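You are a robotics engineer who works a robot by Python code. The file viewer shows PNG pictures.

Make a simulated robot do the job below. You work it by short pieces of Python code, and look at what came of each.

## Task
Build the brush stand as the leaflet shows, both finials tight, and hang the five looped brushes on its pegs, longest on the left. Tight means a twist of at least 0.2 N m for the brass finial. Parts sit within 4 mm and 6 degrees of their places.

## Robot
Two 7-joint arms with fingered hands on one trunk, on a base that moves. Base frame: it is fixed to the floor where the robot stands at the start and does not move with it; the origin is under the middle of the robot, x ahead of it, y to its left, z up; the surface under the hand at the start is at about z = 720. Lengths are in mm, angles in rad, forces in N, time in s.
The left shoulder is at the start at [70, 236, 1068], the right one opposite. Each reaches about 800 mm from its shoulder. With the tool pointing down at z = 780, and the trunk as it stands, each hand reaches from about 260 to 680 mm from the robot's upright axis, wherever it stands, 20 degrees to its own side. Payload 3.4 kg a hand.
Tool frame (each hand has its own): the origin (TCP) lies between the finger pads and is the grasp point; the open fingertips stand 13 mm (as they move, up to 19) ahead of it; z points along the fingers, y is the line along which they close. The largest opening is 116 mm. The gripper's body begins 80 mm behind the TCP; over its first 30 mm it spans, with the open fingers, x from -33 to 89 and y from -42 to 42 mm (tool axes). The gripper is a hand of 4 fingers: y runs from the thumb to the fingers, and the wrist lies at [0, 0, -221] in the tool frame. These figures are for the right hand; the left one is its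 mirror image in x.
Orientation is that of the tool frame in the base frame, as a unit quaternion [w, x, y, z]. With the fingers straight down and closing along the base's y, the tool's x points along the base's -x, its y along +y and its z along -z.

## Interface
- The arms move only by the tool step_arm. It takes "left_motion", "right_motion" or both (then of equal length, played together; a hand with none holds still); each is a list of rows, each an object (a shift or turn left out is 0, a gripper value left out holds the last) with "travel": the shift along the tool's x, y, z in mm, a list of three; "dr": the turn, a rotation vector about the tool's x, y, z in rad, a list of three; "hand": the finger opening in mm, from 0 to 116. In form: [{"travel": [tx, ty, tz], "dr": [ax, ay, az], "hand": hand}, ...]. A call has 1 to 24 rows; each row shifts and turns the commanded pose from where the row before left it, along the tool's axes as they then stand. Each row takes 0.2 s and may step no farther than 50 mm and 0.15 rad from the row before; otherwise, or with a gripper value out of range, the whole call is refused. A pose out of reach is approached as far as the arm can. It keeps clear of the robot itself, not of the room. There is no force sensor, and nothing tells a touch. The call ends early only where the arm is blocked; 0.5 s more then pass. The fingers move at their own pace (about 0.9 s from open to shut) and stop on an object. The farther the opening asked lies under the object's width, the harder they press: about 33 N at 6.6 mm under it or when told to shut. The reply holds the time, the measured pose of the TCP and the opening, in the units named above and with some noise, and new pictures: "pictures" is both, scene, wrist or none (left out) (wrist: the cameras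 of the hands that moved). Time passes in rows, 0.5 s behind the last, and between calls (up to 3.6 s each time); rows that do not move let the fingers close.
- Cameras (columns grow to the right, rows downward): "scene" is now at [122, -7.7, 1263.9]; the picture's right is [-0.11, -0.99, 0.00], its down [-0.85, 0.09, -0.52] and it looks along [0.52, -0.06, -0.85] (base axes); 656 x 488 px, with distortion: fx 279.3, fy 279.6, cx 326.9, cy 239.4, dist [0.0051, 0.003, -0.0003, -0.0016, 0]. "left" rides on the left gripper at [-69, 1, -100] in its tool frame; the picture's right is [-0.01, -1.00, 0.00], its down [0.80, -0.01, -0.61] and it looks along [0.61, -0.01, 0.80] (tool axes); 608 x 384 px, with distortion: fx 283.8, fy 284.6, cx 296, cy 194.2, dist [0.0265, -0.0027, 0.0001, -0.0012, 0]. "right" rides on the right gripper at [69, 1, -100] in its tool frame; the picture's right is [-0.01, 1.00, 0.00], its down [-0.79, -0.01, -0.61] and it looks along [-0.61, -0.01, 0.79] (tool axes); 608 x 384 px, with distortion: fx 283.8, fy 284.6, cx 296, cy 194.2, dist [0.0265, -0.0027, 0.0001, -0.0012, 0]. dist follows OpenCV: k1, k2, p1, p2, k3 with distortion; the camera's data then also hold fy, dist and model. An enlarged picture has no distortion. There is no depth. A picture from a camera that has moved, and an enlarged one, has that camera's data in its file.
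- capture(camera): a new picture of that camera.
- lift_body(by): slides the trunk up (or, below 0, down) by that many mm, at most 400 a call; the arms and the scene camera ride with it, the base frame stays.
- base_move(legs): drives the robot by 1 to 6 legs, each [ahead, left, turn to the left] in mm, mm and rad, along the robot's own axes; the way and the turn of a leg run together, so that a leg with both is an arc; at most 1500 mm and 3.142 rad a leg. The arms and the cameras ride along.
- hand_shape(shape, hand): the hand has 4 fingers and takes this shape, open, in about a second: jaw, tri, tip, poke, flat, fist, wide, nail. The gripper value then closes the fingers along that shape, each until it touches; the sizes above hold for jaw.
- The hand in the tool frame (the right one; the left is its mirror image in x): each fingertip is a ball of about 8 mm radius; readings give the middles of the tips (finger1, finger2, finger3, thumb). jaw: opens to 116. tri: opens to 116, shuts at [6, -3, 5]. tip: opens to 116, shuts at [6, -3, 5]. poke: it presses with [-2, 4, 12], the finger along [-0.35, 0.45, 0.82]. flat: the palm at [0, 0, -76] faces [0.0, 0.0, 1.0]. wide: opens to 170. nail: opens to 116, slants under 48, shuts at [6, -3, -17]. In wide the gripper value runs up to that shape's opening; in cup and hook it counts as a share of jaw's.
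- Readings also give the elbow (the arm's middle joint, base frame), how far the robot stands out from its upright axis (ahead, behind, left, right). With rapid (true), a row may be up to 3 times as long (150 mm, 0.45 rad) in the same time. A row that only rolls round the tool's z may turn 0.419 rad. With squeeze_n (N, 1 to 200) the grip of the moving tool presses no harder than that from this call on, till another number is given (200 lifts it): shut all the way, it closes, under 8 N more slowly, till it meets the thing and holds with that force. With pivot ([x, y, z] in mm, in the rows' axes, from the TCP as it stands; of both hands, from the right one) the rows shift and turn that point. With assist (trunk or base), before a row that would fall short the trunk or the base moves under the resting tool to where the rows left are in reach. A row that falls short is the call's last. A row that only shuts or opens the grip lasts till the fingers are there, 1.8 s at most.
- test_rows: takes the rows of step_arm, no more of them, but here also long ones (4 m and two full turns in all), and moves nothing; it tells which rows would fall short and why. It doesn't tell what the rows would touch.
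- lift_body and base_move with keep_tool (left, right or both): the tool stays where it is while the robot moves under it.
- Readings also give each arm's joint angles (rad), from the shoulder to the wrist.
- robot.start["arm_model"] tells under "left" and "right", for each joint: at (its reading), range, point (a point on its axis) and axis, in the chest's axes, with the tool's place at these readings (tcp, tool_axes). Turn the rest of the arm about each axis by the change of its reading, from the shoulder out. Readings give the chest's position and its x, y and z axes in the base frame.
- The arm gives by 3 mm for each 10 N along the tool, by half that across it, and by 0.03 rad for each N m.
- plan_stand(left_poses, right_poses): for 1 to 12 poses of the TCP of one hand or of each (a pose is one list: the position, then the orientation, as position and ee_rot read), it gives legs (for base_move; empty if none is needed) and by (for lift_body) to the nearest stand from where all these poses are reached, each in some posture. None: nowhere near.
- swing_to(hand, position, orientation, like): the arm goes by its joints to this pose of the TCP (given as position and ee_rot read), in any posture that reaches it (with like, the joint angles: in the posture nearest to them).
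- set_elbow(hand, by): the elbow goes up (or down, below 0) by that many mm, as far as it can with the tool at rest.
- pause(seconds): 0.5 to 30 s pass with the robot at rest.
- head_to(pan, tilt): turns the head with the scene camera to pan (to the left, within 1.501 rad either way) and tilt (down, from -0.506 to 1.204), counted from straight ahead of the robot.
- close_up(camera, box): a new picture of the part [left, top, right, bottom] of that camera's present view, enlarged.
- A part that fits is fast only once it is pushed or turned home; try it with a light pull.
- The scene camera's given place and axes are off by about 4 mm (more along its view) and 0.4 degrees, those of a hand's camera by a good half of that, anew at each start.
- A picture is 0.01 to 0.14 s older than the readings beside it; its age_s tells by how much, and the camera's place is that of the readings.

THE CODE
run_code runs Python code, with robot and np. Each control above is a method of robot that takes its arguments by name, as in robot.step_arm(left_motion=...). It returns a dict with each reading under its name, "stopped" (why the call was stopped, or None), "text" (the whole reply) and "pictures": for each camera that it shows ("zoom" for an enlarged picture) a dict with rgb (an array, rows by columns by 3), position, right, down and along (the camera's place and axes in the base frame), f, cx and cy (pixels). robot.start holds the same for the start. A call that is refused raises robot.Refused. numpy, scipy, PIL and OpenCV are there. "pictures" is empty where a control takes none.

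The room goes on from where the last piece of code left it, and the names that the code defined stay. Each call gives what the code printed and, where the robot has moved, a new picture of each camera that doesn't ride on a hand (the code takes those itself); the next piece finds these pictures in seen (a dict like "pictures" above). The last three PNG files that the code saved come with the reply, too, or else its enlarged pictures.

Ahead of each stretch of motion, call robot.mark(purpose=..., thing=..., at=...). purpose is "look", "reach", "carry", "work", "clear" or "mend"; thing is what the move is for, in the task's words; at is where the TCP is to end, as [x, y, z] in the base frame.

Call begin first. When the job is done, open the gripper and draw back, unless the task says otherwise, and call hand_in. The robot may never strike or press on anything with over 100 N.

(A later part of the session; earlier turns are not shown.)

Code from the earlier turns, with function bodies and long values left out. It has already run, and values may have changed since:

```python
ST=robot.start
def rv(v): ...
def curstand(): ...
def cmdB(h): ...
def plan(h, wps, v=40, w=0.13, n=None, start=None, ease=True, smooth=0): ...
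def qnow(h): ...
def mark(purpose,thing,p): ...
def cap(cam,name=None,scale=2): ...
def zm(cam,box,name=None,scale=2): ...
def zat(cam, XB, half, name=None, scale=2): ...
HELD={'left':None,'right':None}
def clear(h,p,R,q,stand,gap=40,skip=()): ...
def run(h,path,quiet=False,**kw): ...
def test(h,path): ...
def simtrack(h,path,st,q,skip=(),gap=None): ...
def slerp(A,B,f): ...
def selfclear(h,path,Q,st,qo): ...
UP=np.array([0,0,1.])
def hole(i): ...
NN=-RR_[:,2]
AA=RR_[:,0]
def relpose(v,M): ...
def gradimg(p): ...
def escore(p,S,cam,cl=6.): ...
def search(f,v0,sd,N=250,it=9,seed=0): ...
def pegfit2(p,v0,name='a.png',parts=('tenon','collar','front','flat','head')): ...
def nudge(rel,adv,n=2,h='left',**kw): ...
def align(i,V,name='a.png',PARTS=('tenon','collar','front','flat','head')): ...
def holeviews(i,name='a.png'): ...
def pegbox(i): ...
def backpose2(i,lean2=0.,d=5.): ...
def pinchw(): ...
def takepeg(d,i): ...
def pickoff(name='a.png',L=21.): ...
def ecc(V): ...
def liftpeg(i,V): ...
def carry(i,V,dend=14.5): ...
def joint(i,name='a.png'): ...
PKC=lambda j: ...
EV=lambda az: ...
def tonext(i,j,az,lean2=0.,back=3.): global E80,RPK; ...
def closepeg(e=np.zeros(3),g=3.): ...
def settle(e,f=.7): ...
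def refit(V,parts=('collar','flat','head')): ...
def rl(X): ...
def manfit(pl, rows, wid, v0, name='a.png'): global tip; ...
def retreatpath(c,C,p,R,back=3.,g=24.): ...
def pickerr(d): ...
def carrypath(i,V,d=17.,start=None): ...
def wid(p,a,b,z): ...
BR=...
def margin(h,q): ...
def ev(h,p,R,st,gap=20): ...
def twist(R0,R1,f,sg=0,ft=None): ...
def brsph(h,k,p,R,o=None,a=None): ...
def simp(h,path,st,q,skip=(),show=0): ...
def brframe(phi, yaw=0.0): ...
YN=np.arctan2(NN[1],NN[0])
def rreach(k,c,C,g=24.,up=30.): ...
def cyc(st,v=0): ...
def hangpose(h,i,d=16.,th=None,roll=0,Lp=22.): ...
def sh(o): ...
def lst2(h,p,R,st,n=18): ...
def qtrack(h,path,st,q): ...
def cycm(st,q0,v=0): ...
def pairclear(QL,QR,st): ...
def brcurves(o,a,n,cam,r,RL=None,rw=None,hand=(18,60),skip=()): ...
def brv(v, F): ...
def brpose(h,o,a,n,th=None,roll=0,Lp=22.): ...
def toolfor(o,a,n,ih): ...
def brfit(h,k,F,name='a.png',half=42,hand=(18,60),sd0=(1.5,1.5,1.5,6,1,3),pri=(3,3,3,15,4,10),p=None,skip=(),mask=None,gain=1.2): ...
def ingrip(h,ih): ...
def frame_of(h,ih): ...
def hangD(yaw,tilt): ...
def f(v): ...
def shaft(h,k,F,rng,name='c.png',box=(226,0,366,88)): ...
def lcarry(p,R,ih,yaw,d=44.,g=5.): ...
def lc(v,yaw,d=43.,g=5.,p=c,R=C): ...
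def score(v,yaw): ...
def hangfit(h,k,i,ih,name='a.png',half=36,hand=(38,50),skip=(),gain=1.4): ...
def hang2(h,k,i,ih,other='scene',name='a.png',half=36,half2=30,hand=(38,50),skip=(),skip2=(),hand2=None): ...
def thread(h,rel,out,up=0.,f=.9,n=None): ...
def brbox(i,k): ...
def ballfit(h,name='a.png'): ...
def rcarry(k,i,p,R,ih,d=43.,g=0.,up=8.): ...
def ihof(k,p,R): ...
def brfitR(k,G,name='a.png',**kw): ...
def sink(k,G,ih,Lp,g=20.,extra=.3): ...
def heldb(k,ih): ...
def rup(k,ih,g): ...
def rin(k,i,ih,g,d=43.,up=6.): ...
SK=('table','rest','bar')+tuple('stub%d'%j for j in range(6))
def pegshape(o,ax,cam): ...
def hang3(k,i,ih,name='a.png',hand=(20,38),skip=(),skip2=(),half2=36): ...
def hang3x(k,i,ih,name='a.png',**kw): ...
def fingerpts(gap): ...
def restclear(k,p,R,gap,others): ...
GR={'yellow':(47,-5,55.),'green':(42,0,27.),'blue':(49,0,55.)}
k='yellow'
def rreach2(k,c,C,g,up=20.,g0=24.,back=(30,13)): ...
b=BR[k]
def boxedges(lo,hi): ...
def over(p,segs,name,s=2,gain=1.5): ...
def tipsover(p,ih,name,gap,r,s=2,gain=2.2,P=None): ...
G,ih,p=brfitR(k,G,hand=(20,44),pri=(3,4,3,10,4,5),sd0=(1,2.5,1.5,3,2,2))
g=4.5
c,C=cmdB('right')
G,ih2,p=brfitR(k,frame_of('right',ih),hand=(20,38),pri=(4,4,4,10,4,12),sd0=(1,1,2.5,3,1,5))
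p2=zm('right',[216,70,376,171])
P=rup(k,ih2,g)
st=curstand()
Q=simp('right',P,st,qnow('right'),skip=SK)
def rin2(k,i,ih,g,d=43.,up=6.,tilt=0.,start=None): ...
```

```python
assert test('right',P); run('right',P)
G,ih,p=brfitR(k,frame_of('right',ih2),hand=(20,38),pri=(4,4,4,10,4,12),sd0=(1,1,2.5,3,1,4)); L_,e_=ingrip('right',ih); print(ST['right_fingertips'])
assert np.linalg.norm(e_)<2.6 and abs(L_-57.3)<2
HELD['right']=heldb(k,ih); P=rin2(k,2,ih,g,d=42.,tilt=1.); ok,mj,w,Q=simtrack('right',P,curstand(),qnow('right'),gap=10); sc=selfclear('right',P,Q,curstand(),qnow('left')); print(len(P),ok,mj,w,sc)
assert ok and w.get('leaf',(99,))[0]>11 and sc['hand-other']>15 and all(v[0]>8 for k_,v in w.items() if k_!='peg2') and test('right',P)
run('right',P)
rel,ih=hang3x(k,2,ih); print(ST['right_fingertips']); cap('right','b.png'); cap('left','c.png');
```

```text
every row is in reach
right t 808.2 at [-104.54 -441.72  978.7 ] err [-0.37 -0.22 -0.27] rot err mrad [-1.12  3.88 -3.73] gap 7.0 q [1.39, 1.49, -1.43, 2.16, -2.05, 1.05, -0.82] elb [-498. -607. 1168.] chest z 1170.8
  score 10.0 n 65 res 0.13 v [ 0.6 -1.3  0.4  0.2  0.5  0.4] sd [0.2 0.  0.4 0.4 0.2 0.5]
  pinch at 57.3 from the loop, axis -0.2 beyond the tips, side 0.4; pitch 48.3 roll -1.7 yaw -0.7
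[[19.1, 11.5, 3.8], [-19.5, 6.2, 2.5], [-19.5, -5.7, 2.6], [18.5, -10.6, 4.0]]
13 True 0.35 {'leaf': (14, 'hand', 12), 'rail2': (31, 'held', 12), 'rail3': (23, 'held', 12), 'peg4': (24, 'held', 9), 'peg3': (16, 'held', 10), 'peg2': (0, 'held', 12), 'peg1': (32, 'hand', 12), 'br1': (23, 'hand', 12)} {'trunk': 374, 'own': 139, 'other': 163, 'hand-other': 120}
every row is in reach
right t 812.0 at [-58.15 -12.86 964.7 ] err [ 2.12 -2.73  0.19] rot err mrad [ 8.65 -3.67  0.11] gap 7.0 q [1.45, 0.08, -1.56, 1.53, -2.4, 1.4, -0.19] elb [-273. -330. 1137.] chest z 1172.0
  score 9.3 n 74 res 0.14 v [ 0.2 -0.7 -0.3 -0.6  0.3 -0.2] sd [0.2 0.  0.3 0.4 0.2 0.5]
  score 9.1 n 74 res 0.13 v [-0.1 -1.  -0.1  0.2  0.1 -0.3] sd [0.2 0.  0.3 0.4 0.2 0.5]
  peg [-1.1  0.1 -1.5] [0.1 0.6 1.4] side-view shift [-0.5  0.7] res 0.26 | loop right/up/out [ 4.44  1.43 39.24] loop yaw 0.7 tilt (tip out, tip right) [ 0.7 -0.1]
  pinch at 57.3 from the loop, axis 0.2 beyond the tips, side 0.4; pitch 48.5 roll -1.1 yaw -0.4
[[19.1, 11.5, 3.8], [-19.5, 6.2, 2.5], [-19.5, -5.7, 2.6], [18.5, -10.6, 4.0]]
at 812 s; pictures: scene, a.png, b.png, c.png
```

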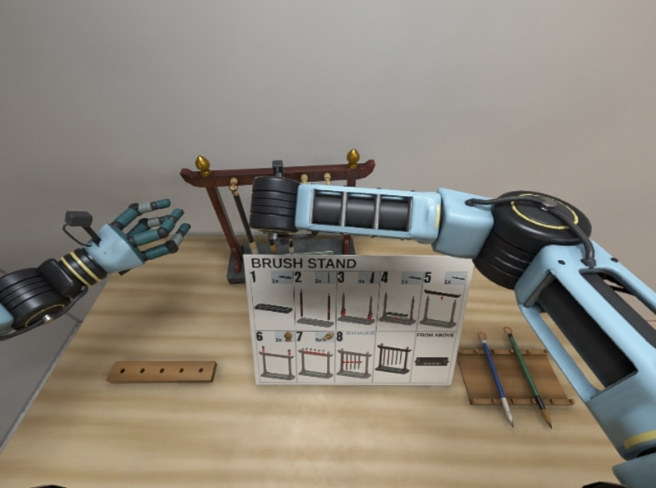

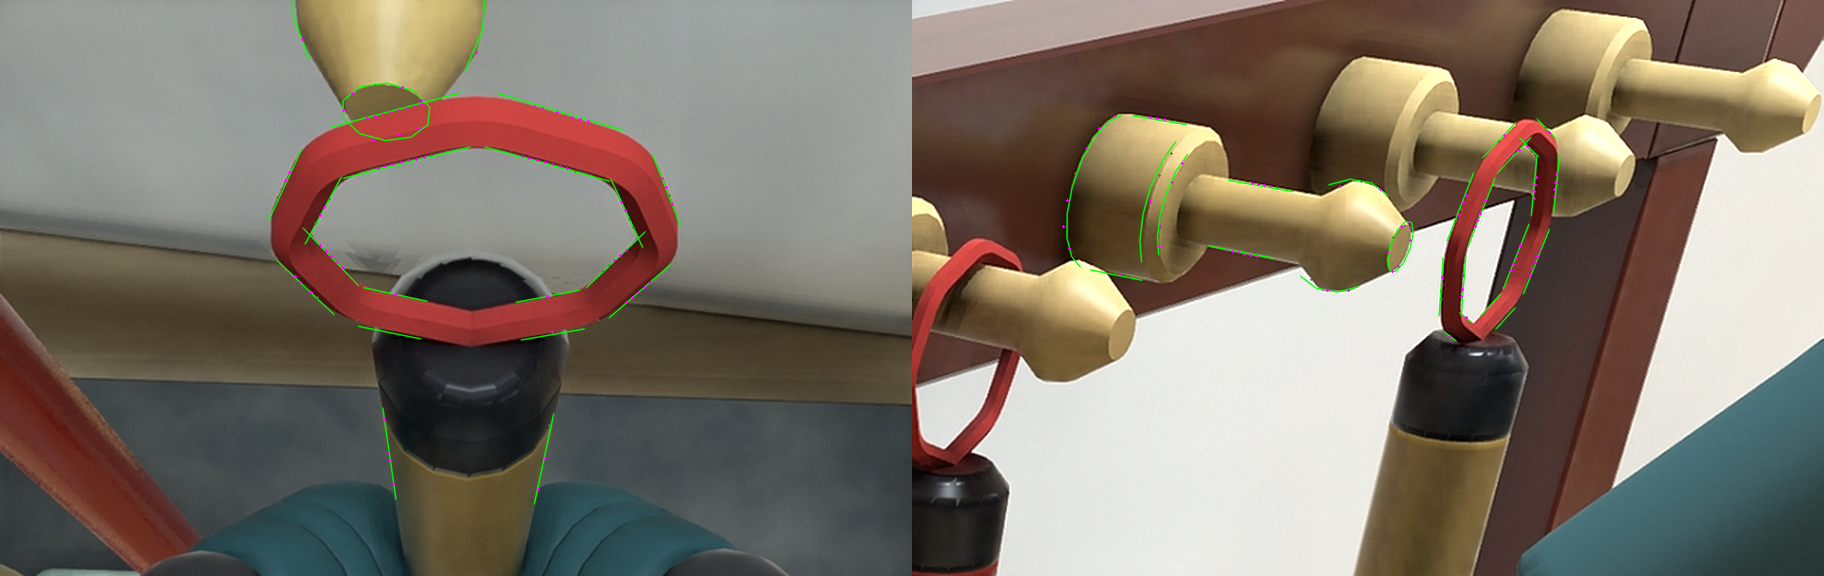

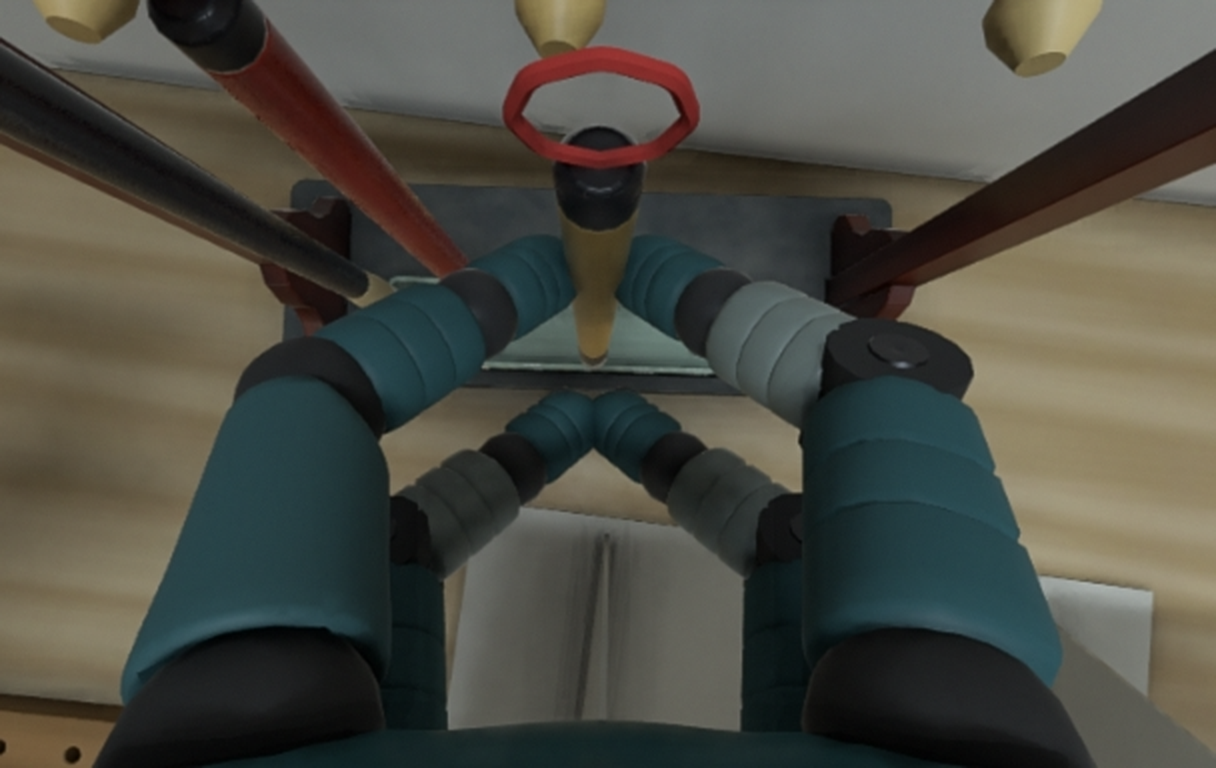

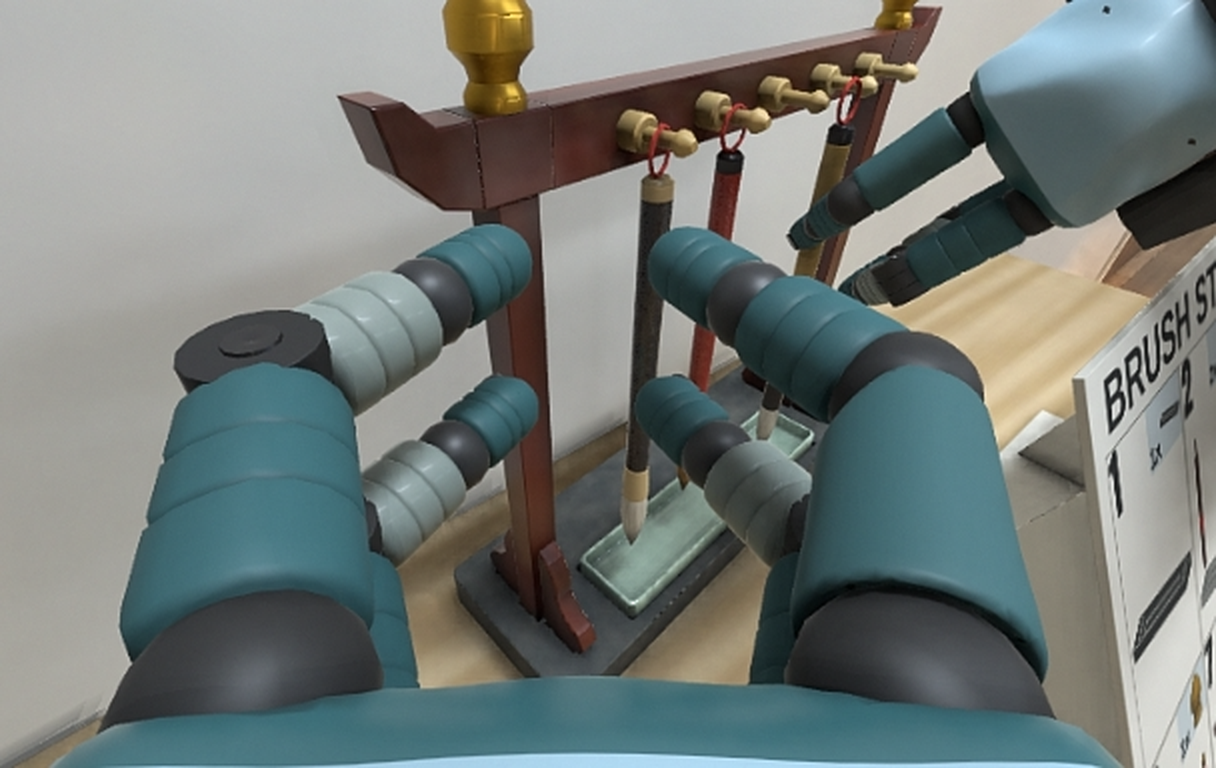

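```python
thread('right',rel*[.72,1,1]+[0,0,1.],32.,.2); rel,ih=hang3x(k,2,ih); print(ST['right_fingertips'])
```

```text
right t 812.8 at [-51.79  -9.52 965.  ] err [ 0.56 -3.05  1.59] rot err mrad [ 7.47 -3.69 -2.44] gap 7.0 q [1.45, 0.06, -1.56, 1.48, -2.39, 1.39, -0.21] elb [-274. -325. 1142.] chest z 1172.0
  score 9.0 n 76 res 0.12 v [ 1.6 -3.1 -0.5  0.   0.   0.1] sd [0.2 0.  0.3 0.4 0.2 0.5]
  score 8.1 n 73 res 0.1 v [ 1.6 -3.2 -0.4 -0.1 -0.1 -0.1] sd [0.2 0.  0.3 0.4 0.2 0.5]
  peg [-0.2 -1.7 -0.9] [ 0.8 -0.8  1.1] side-view shift [-1.4  1.8] res 0.27 | loop right/up/out [ 2.08  0.92 31.82] loop yaw 0.6 tilt (tip out, tip right) [ 0.7 -0.1]
  pinch at 57.2 from the loop, axis 0.0 beyond the tips, side 0.5; pitch 48.3 roll -1.1 yaw -0.3
[[19.1, 11.5, 3.8], [-19.5, 6.2, 2.5], [-19.5, -5.7, 2.6], [18.5, -10.6, 4.0]]
at 813 s; pictures: scene, a.png
```

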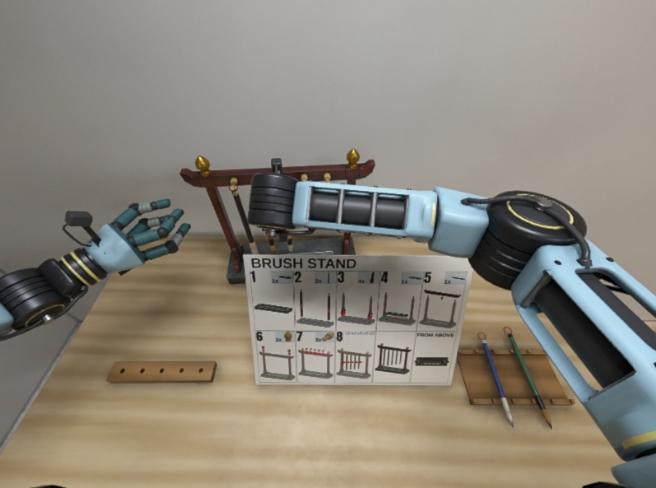

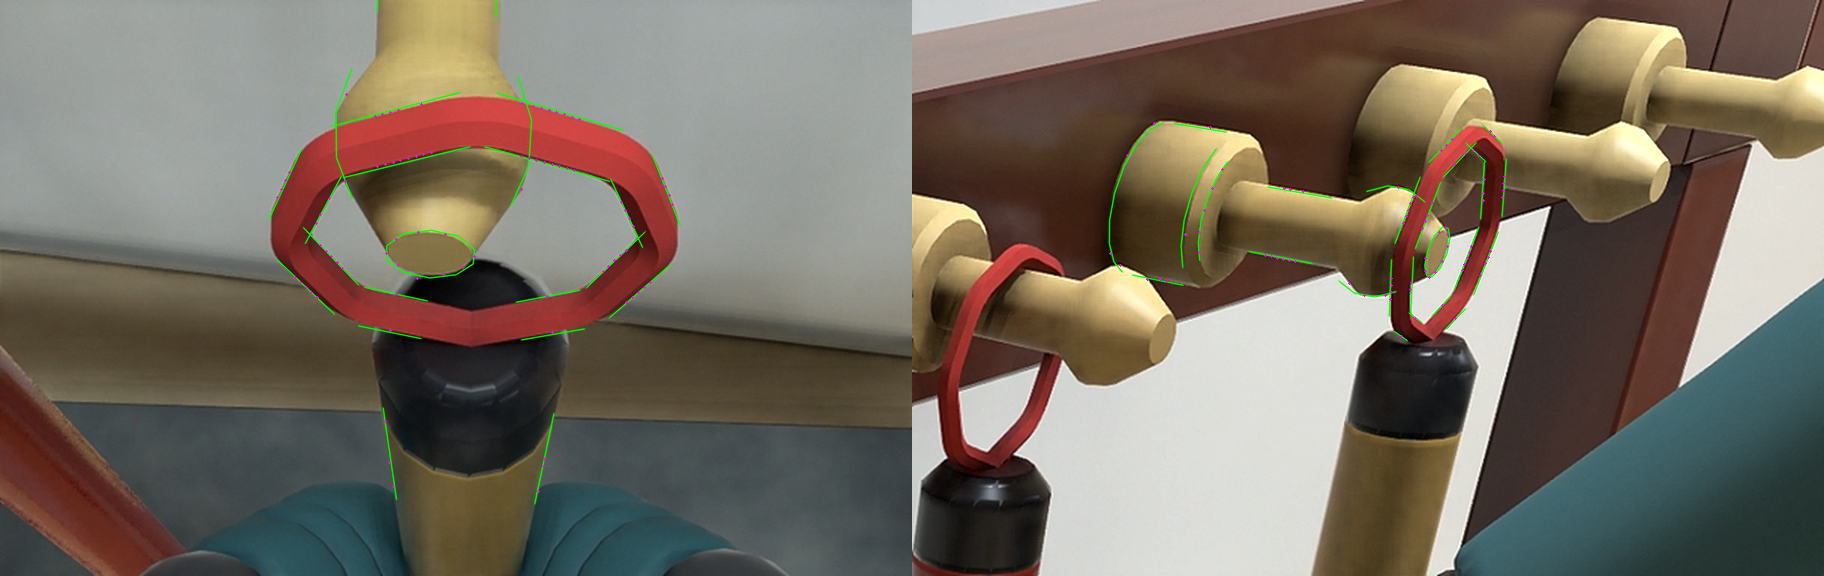

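```python
c,C=cmdB('right'); d=-AA*1.3-UP*.4
run('right',[[c+d+NN*s_,C,g] for s_ in (1.5,5.5,10.5,14.8)]); rel,ih=hang3x(k,2,ih); print(ST['right_fingertips'])
```

```text
right t 814.0 at [-37.81  -6.54 963.2 ] err [-0.07 -2.78  0.19] rot err mrad [ 9.35 -2.98 -1.99] gap 7.0 q [1.45, 0.04, -1.56, 1.41, -2.38, 1.35, -0.24] elb [-270. -317. 1139.] chest z 1172.0
  score 7.9 n 69 res 0.11 v [ 1.2 -2.2 -1.  -0.1  0.9 -0.2] sd [0.2 0.  0.3 0.4 0.3 0.5]
  score 7.7 n 72 res 0.11 v [ 1.3 -2.2 -1.1  0.1  0.2  0.1] sd [0.2 0.  0.3 0.4 0.3 0.5]
  peg [-0.5 -0.6 -1.6] [ 0.9 -0.7  1.1] side-view shift [ 0.5 -0.5] res 0.28 | loop right/up/out [ 0.62 -0.56 17.81] loop yaw 0.6 tilt (tip out, tip right) [0.4 0.9]
  pinch at 57.2 from the loop, axis 0.1 beyond the tips, side 1.5; pitch 48.4 roll -1.1 yaw 0.7
[[19.1, 11.5, 3.8], [-19.5, 6.2, 2.5], [-19.5, -5.7, 2.6], [18.5, -10.6, 4.0]]
at 814 s; pictures: scene, a.png
```

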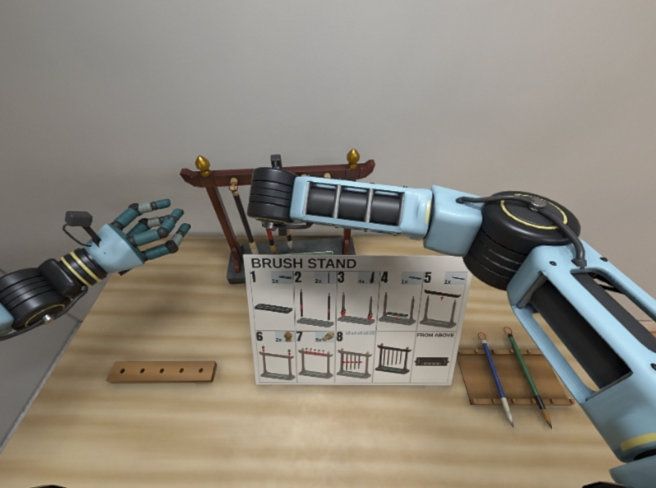

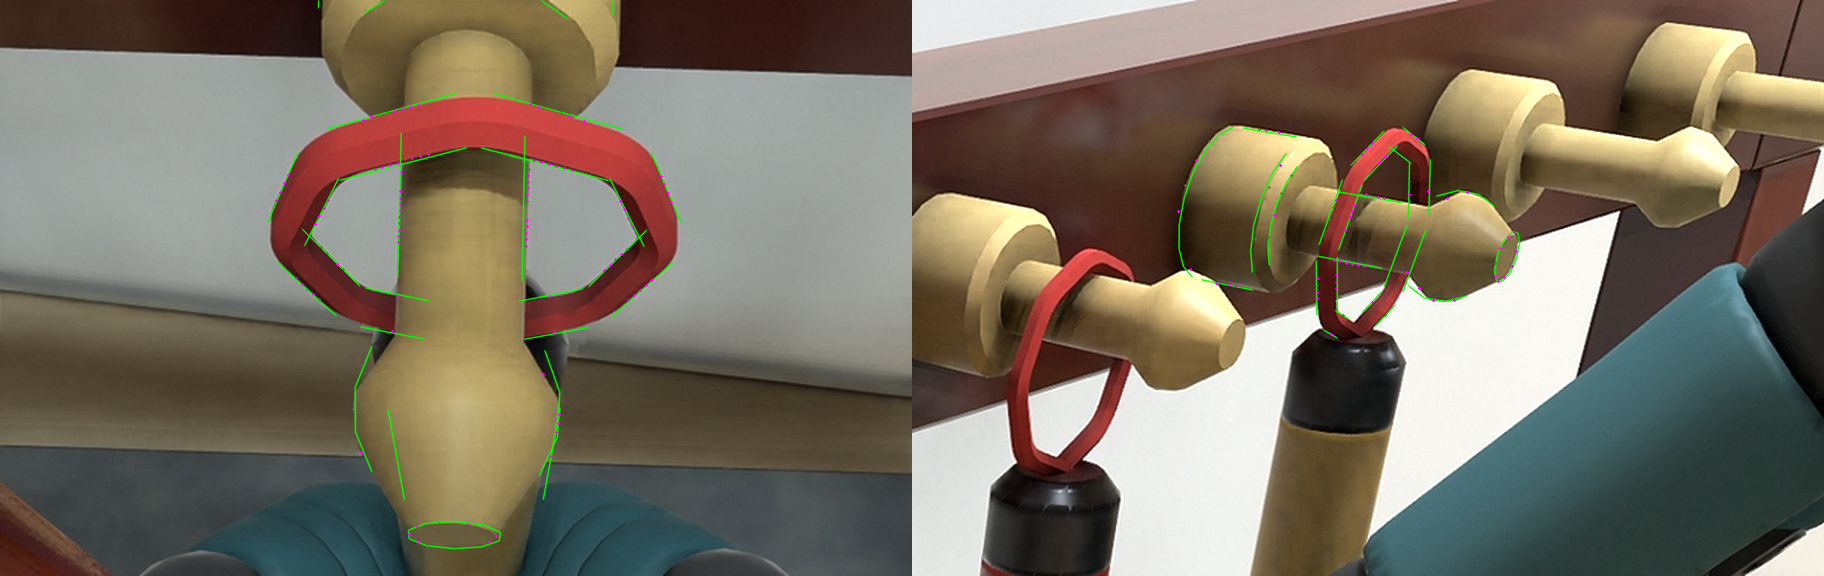

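```python
c,C=cmdB('right'); d=-UP*4.0+NN*1.0+AA*.2
run('right',[[c+d*.6,C,g],[c+d,C,g]]); zat('left',hole(2)-NN*20-UP*8,36,'b.png')
mark('clear','yellow brush',c+d-NN*30+UP*13); run('right',[[c+d,C,22.]]*2); HELD['right']=None; brbox(2,k)
zat('left',hole(2)-NN*20-UP*8,36,'a.png'); cap('right','c.png');
```

```text
right t 814.8 at [-37.05  -6.13 958.7 ] err [-0.33 -2.26 -0.31] rot err mrad [ 9.35 -2.98 -1.99] gap 7.0 q [1.44, 0.04, -1.56, 1.4, -2.39, 1.35, -0.24] elb [-272. -314. 1135.] chest z 1172.0
right t 816.0 at [-36.97  -6.24 958.7 ] err [-0.24 -2.38 -0.31] rot err mrad [ 9.35 -2.98 -1.99] gap 22.9 q [1.44, 0.04, -1.56, 1.4, -2.39, 1.35, -0.24] elb [-272. -314. 1135.] chest z 1172.0
at 816 s; pictures: scene, b.png, a.png, c.png
```

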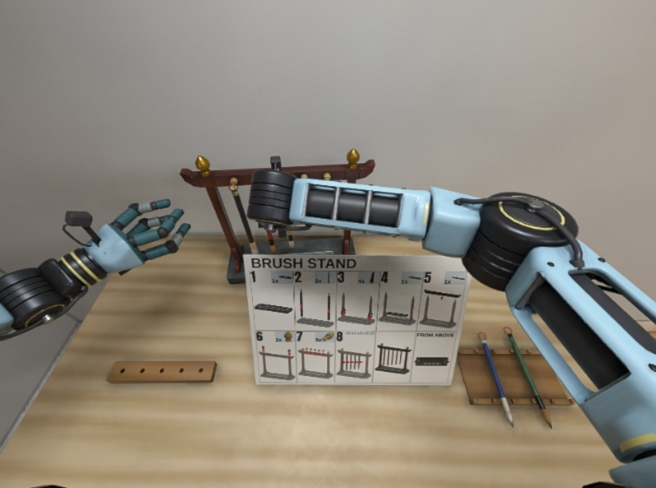

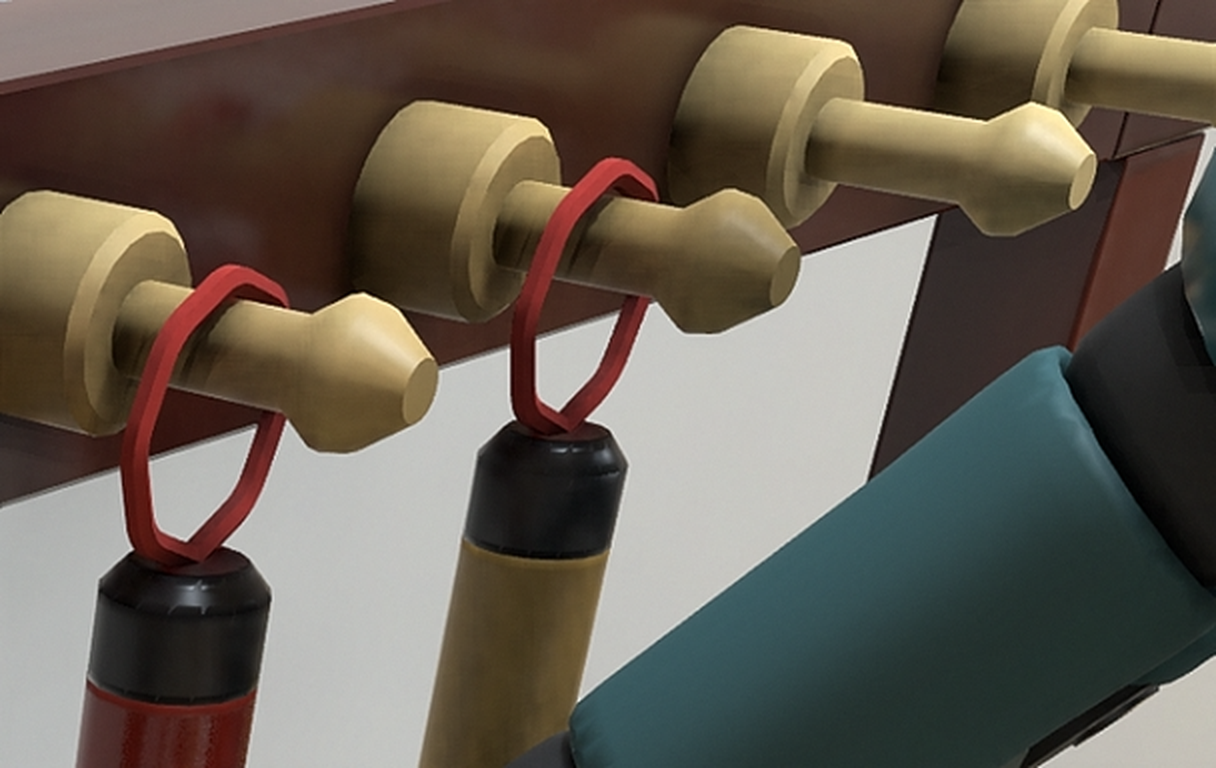

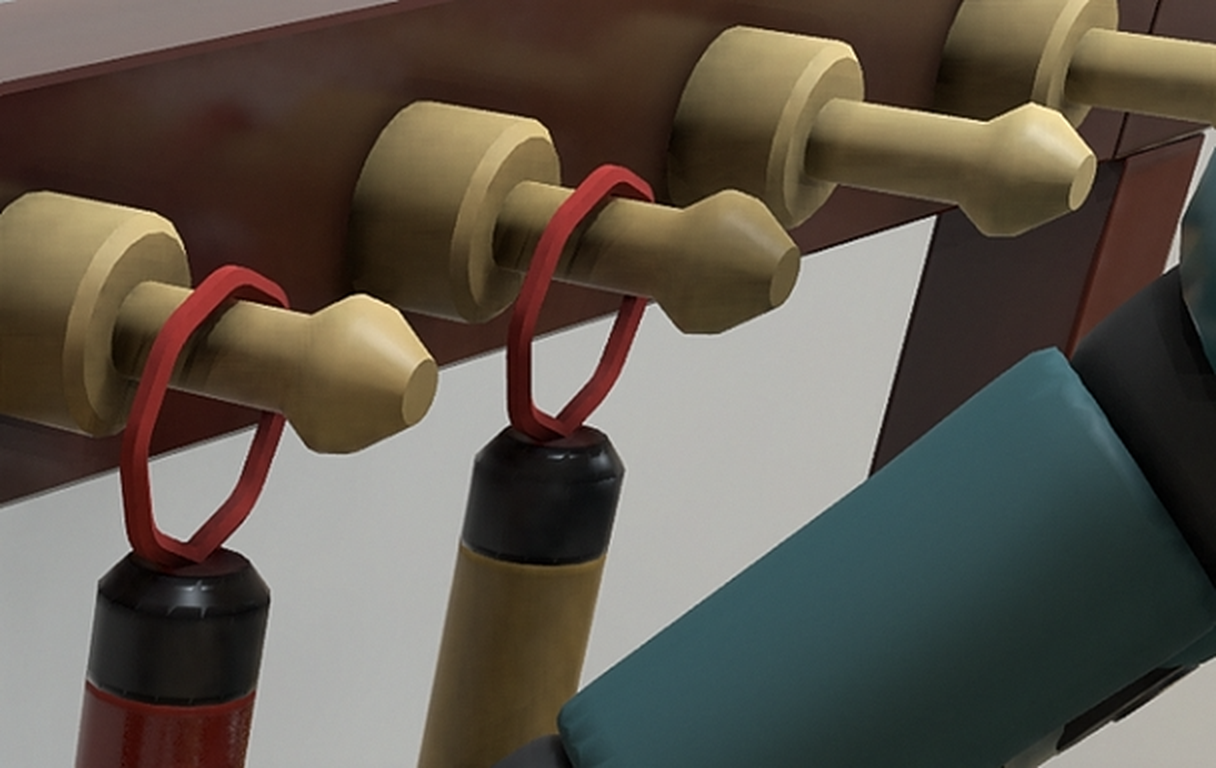

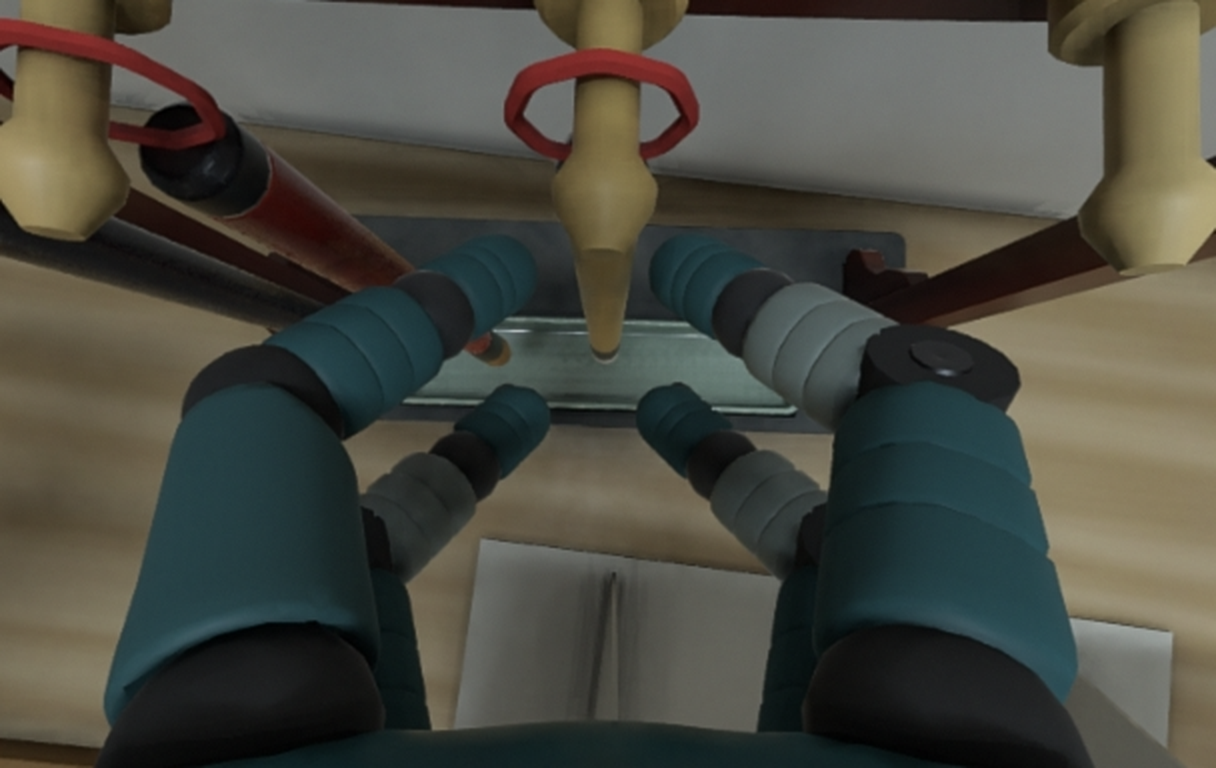

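```python
k='green'; b=BR[k]; c,C=cmdB('right'); st=curstand(); q=qnow('right')
def rreach3(k,c,C,g,up=15.,g0=22.,back=(28,17),zc=1012.):
    b=BR[k]; p,R=brpose('right',b['o'],b['a'],b['n'],*GR[k]); y=min(p[1],-455); d=-NN*back[0]+UP*back[1]; c1=c+d; c2=c1+AA*55-NN*14; c2[2]=max(1000.,c1[2])
    W=[(c1+AA*12-NN*9+UP*(c2[2]-c1[2])*.45,C,g0),(c2,C,g0),(np.array([-72,-330,zc]),slerp(C,R,.1),g0),(np.array([-105,min(-460,(y-460)/2+20),965.]),slerp(C,R,.35),g0),(np.r_[p[0]+30,y,p[2]+110],slerp(C,R,.88),g),(p+[2,0,up+22],R,g),(p+[0,0,up],R,g)]
    return [[c+d*.35,C,g0],[c1,C,g0]]+plan('right',W,v=47,w=.13,smooth=2,start=(c1,C))
path=rreach3(k,c,C,19.,up=13.)
Q=simp('right',path,st,q,skip=SK); print(selfclear('right',path,Q,st,qnow('left')))
for i,((p_,R_,g_),qq) in enumerate(zip(path,Q)):
    d=clear('right',p_,R_,qq,st,g_,SK); print(i,p_.round(),{a:v[0] for a,v in d.items() if v[0]<25})
pk,Rk=brpose('right',b['o'],b['a'],b['n'],*GR[k]); print(restclear(k,pk,Rk,19,['blue']),simp('right',[[pk,Rk,19]],st,Q[-1],skip=SK[1:]))
# the hanging pose with this grip, drooped by 4 degrees
for th in (42,47):
    pk_,Rk_=brpose('right',b['o'],b['a'],b['n'],th,0,27.); ih_=ihof(k,pk_,Rk_)
    for dd,u in ((42,0),(17,0),(17,-5)):
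        t_,T_=toolfor(hole(3)-NN*dd+UP*u,-UP,-NN,ih_); print(th,dd,u,{a:v[0] for a,v in clear('right',t_,T_,None,st,19 if u else 8,SK).items() if v[0]<25})
```

```text
right 22 ok True margin 0.17 maxstep 0.18 {'leaf': (22, 'hand', 0), 'peg4': (24, 'hand', 3), 'peg3': (17, 'hand', 0), 'peg2': (23, 'hand', 0), 'peg1': (17, 'hand', 0), 'br1': (10, 'hand', 0), 'br2': (0, 'hand', 0)} end [ 1.12  0.83 -1.67  0.88 -1.49  1.78 -1.53]
{'trunk': 999, 'own': 999, 'other': 999, 'hand-other': 117}
0 [-46.  -5. 965.] {'leaf': 22, 'peg3': 17, 'peg2': 23, 'peg1': 17, 'br1': 10, 'br2': 0}
1 [-65.  -7. 976.] {'leaf': 24, 'br1': 17, 'br2': 11}
2 [-70. -34. 987.] {'peg3': 24, 'br2': 18}
3 [-72. -70. 996.] {'peg4': 24, 'peg3': 24}
4 [ -73. -113. 1002.] {}
5 [ -73. -159. 1004.] {}
6 [ -73. -204. 1006.] {}
7 [ -73. -250. 1008.] {}
8 [ -74. -295. 1008.] {}
9 [ -77. -340. 1004.] {}
10 [ -84. -383.  994.] {}
11 [ -94. -424.  981.] {}
12 [-106. -458.  967.] {}
13 [-121. -480.  951.] {}
14 [-138. -493.  935.] {}
15 [-156. -503.  918.] {}
16 [-175. -512.  901.] {}
17 [-193. -521.  883.] {}
18 [-211. -528.  860.] {}
19 [-227. -532.  829.] {}
20 [-239. -533.  796.] {}
21 [-246. -534.  766.] {}
right 1 ok True margin 0.25 maxstep 0.06 {'table': (11, 'hand', 0)} end [ 1.1   0.8  -1.68  0.81 -1.49  1.76 -1.55]
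{'rest': 10.5, 'bar': 6.7, 'stub': 9.5, 'table': 7.2} [array([ 1.1 ,  0.8 , -1.68,  0.81, -1.49,  1.76, -1.55])]
42 42 0 {'peg3': 15, 'br2': 24}
42 17 0 {'rail2': 8, 'peg4': 13, 'peg3': -1, 'peg2': 11, 'br2': 15}
42 17 -5 {'rail2': 12, 'peg4': 11, 'peg3': 6, 'peg2': 10, 'br2': 10}
47 42 0 {'peg3': 15, 'br2': 24}
47 17 0 {'rail2': 8, 'peg4': 10, 'peg3': -2, 'peg2': 9, 'br2': 14}
47 17 -5 {'rail2': 12, 'peg4': 9, 'peg3': 5, 'peg2': 7, 'br2': 10}
at 816 s; pictures: none, as the robot has not moved
```

```python
def pegclear(i,t_,T_,gap):
    H=fingerpts(gap); X=t_+H[:,:3]@T_.T; S=[(s,7.) for s in (2,5,8)]+[(s,2.9) for s in range(12,23,2)]+[(26.3,4.8),(30,3.)]
    return round(float(min((np.linalg.norm(X-(hole(i)-NN*s),axis=1)-r_-H[:,3]).min() for s,r_ in S)),1)
for kk,i,Ls in (('green',3,(27,29,31)),('blue',4,(18.5,20,55))):
  bb=BR[kk]
  for Lp in Ls:
    th0=42 if Lp<40 else 49
    pk_,Rk_=brpose('right',bb['o'],bb['a'],bb['n'],th0,0,Lp); out=[restclear(kk,pk_,Rk_,2*bb['r']+9,['blue'] if kk=='green' else [])]
    for th in (th0,th0+5):
        pk_,Rk_=brpose('right',bb['o'],bb['a'],bb['n'],th,0,Lp); ih_=ihof(kk,pk_,Rk_); t_,T_=toolfor(hole(i)-NN*17+UP*1,-UP,-NN,ih_); out+=[pegclear(i,t_,T_,2*bb['r']-4.6),clear('right',t_,T_,None,st,8,SK)['leaf'][0]]
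    print(kk,Lp,out)
```

```text
green 27 [{'rest': 10.5, 'bar': 6.7, 'stub': 9.4, 'table': 7.2}, 7.8, 39, 6.7, 49]
green 29 [{'rest': 9.3, 'bar': 4.7, 'stub': 7.6, 'table': 7.2}, 8.8, 37, 7.6, 47]
green 31 [{'rest': 8.5, 'bar': 2.7, 'stub': 5.9, 'table': 7.2}, 10.0, 36, 8.7, 46]
blue 18.5 [{'rest': 7.4, 'bar': 1.6, 'stub': 3.1, 'table': 6.9}, 3.1, 49, 2.6, 59]
blue 20 [{'rest': 6.1, 'bar': 0.1, 'stub': 1.6, 'table': 6.9}, 3.9, 47, 3.2, 57]
blue 55 [{'rest': 3.4, 'bar': 5.2, 'stub': -0.0, 'table': 7.4}, 23.1, 37, 20.8, 46]
at 816 s; pictures: none, as the robot has not moved
```

```python
GR['green']=(42,0,29.); path=rreach3(k,c,C,19.,up=13.); assert test('right',path)
mark('clear','yellow brush',path[1][0]); run('right',path[:2],quiet=True)
mark('reach','green brush',path[-1][0]); run('right',path[2:])
G,ih,p=brfitR(k,(b['o'],b['a'],b['n']),hand=(20,44),pri=(4,4,4,10,1.5,1),sd0=(2,2,2,3,.7,.5)); ingrip('right',ih); print(G[0].round(1),G[1].round(3))
cap('right','b.png'); cap('left','c.png');
```

```text
every row is in reach
right t 822.1 at [-249.29 -537.43  766.1 ] err [-0.9  -3.89  0.05] rot err mrad [ 5.1  -4.35  2.11] gap 19.3 q [1.13, 0.88, -1.66, 0.95, -1.49, 1.78, -1.51] elb [-370. -527. 1082.] chest z 1167.7
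  score 9.5 n 48 res 0.09 v [-0.7  0.3  1.3  0.   1.1  0.1] sd [0.4 0.1 0.3 0.5 0.2 0.5]
  pinch at 31.3 from the loop, axis 13.1 beyond the tips, side -3.8; pitch 41.6 roll -0.3 yaw 1.0
[-209.4 -533.5  737.9] [-1.   -0.01  0.  ]
at 822 s; pictures: scene, a.png, b.png, c.png
```

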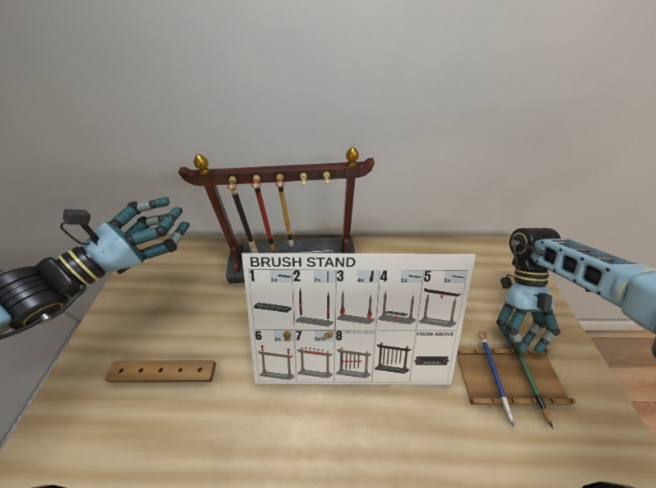

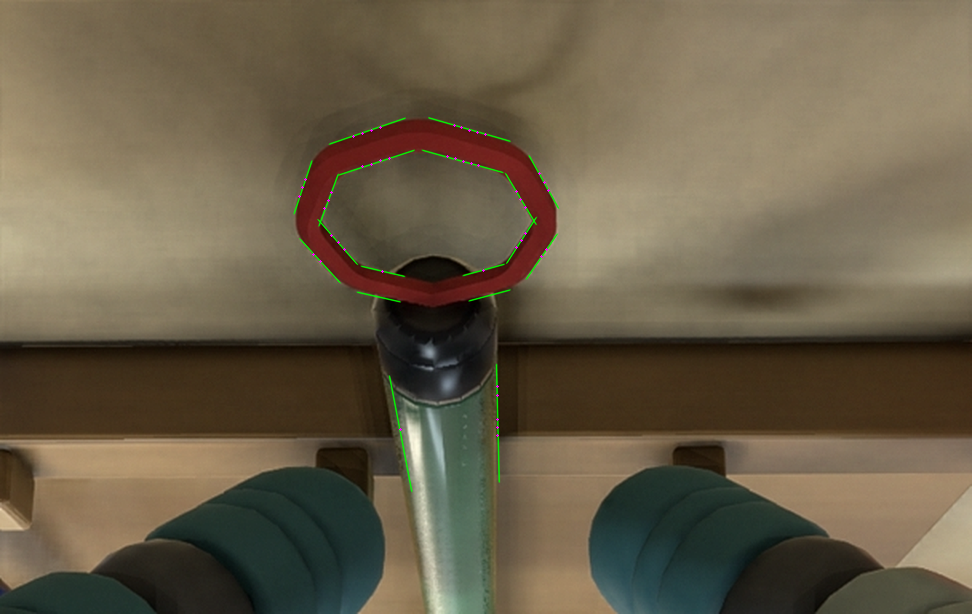

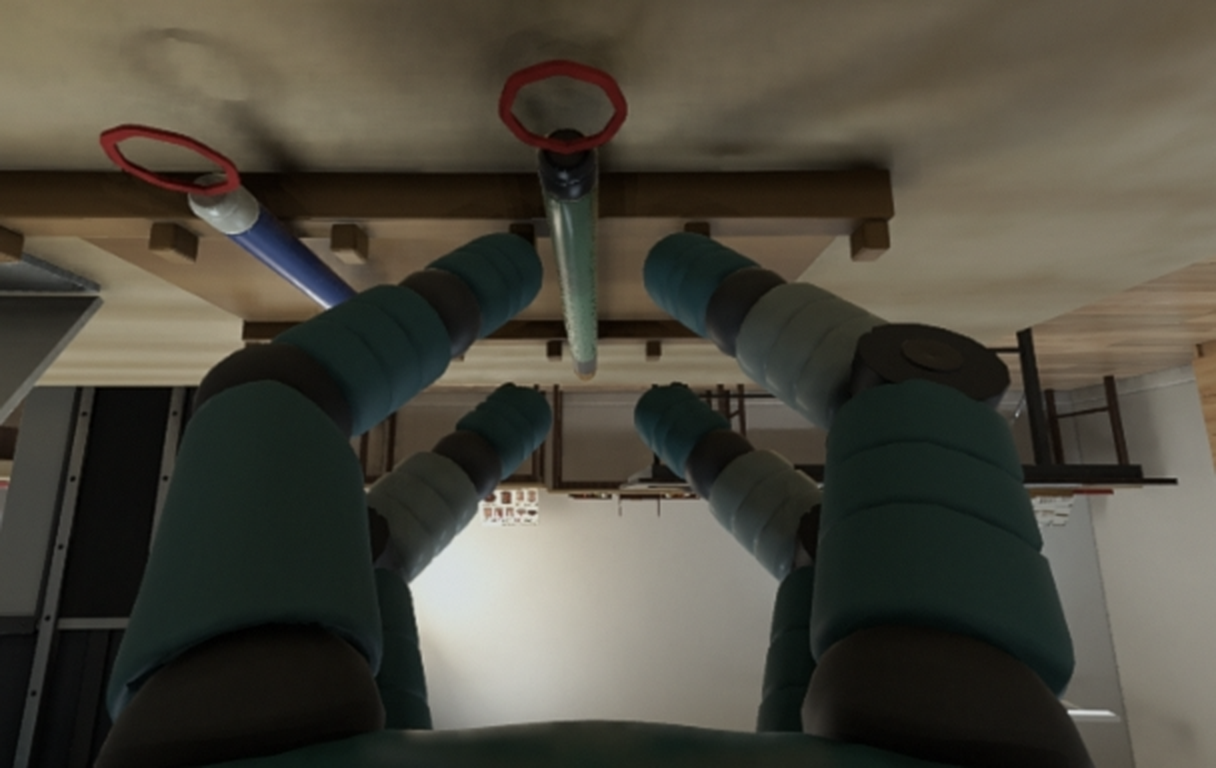

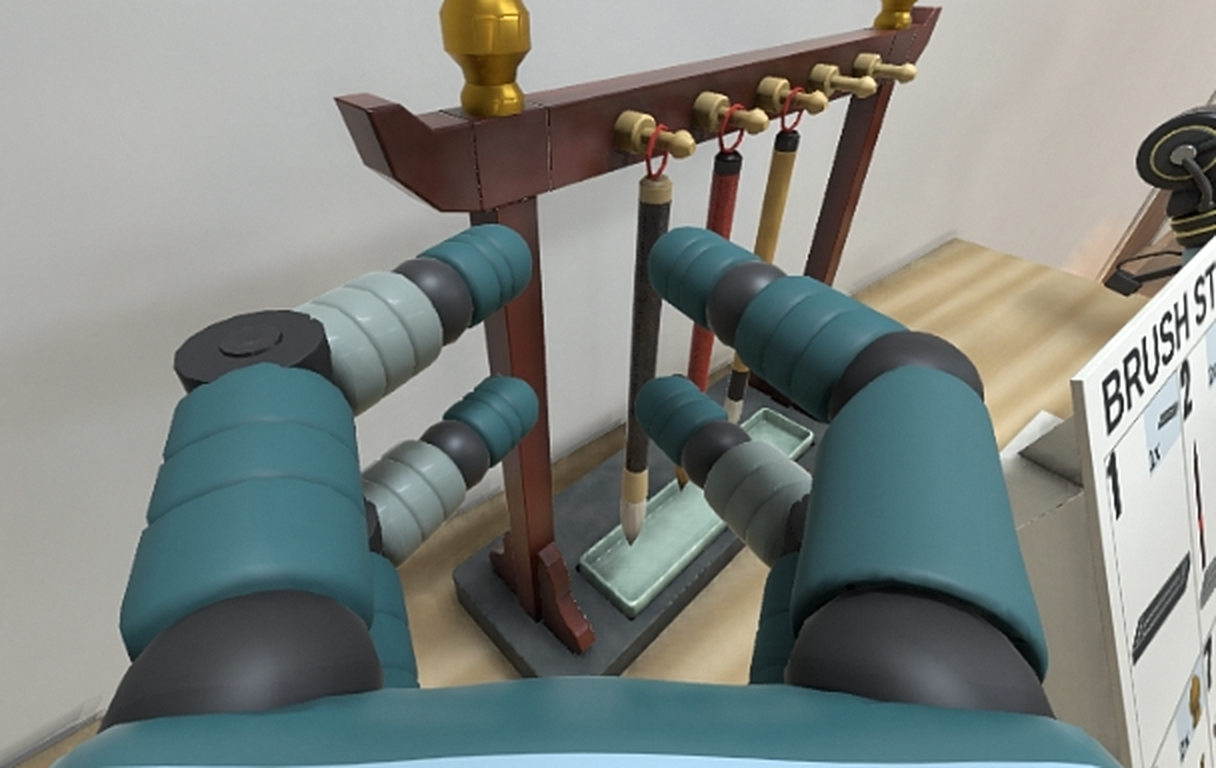

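```python
c,C=cmdB('right'); d=np.array([2.0,3.6,-12.8]); run('right',[[c+d*[1,1,.55],C,19.],[c+d,C,19.]])
G,ih,p=brfitR(k,(G[0],np.array([-1.,0.005,0]),UP),hand=(20,60),pri=(3,4,3,10,1,1),sd0=(1,2,1,3,.5,.5)); ingrip('right',ih); print(G[0].round(1),G[1].round(3))
p2=zm('right',[216,70,376,171]); tipsover(p2,ih,'b.png',20.2,b['r']); print(ST['right_fingertips'])
```

```text
right t 822.9 at [-245.46 -531.76  751.7 ] err [ 0.94 -1.83 -1.55] rot err mrad [ 5.1  -4.35  2.11] gap 19.3 q [1.1, 0.83, -1.66, 0.88, -1.49, 1.76, -1.52] elb [-361. -519. 1074.] chest z 1167.7
  score 8.2 n 36 res 0.27 v [-1.3 -0.4 -0.   0.   0.5  0.2] sd [0.5 0.1 0.3 0.5 0.2 0.5]
  pinch at 27.6 from the loop, axis -0.3 beyond the tips, side 1.6; pitch 41.6 roll -0.3 yaw 0.7
[-210.7 -533.9  737.9] [-1. -0.  0.]
[266. 516.]
[959. 511.]
[642. 519.]
[[19.2, 18.3, 4.5], [-19.1, 17.8, 4.2], [-18.8, -17.9, 5.3], [19.1, -17.9, 5.1]]
at 823 s; pictures: scene, a.png, b.png
```

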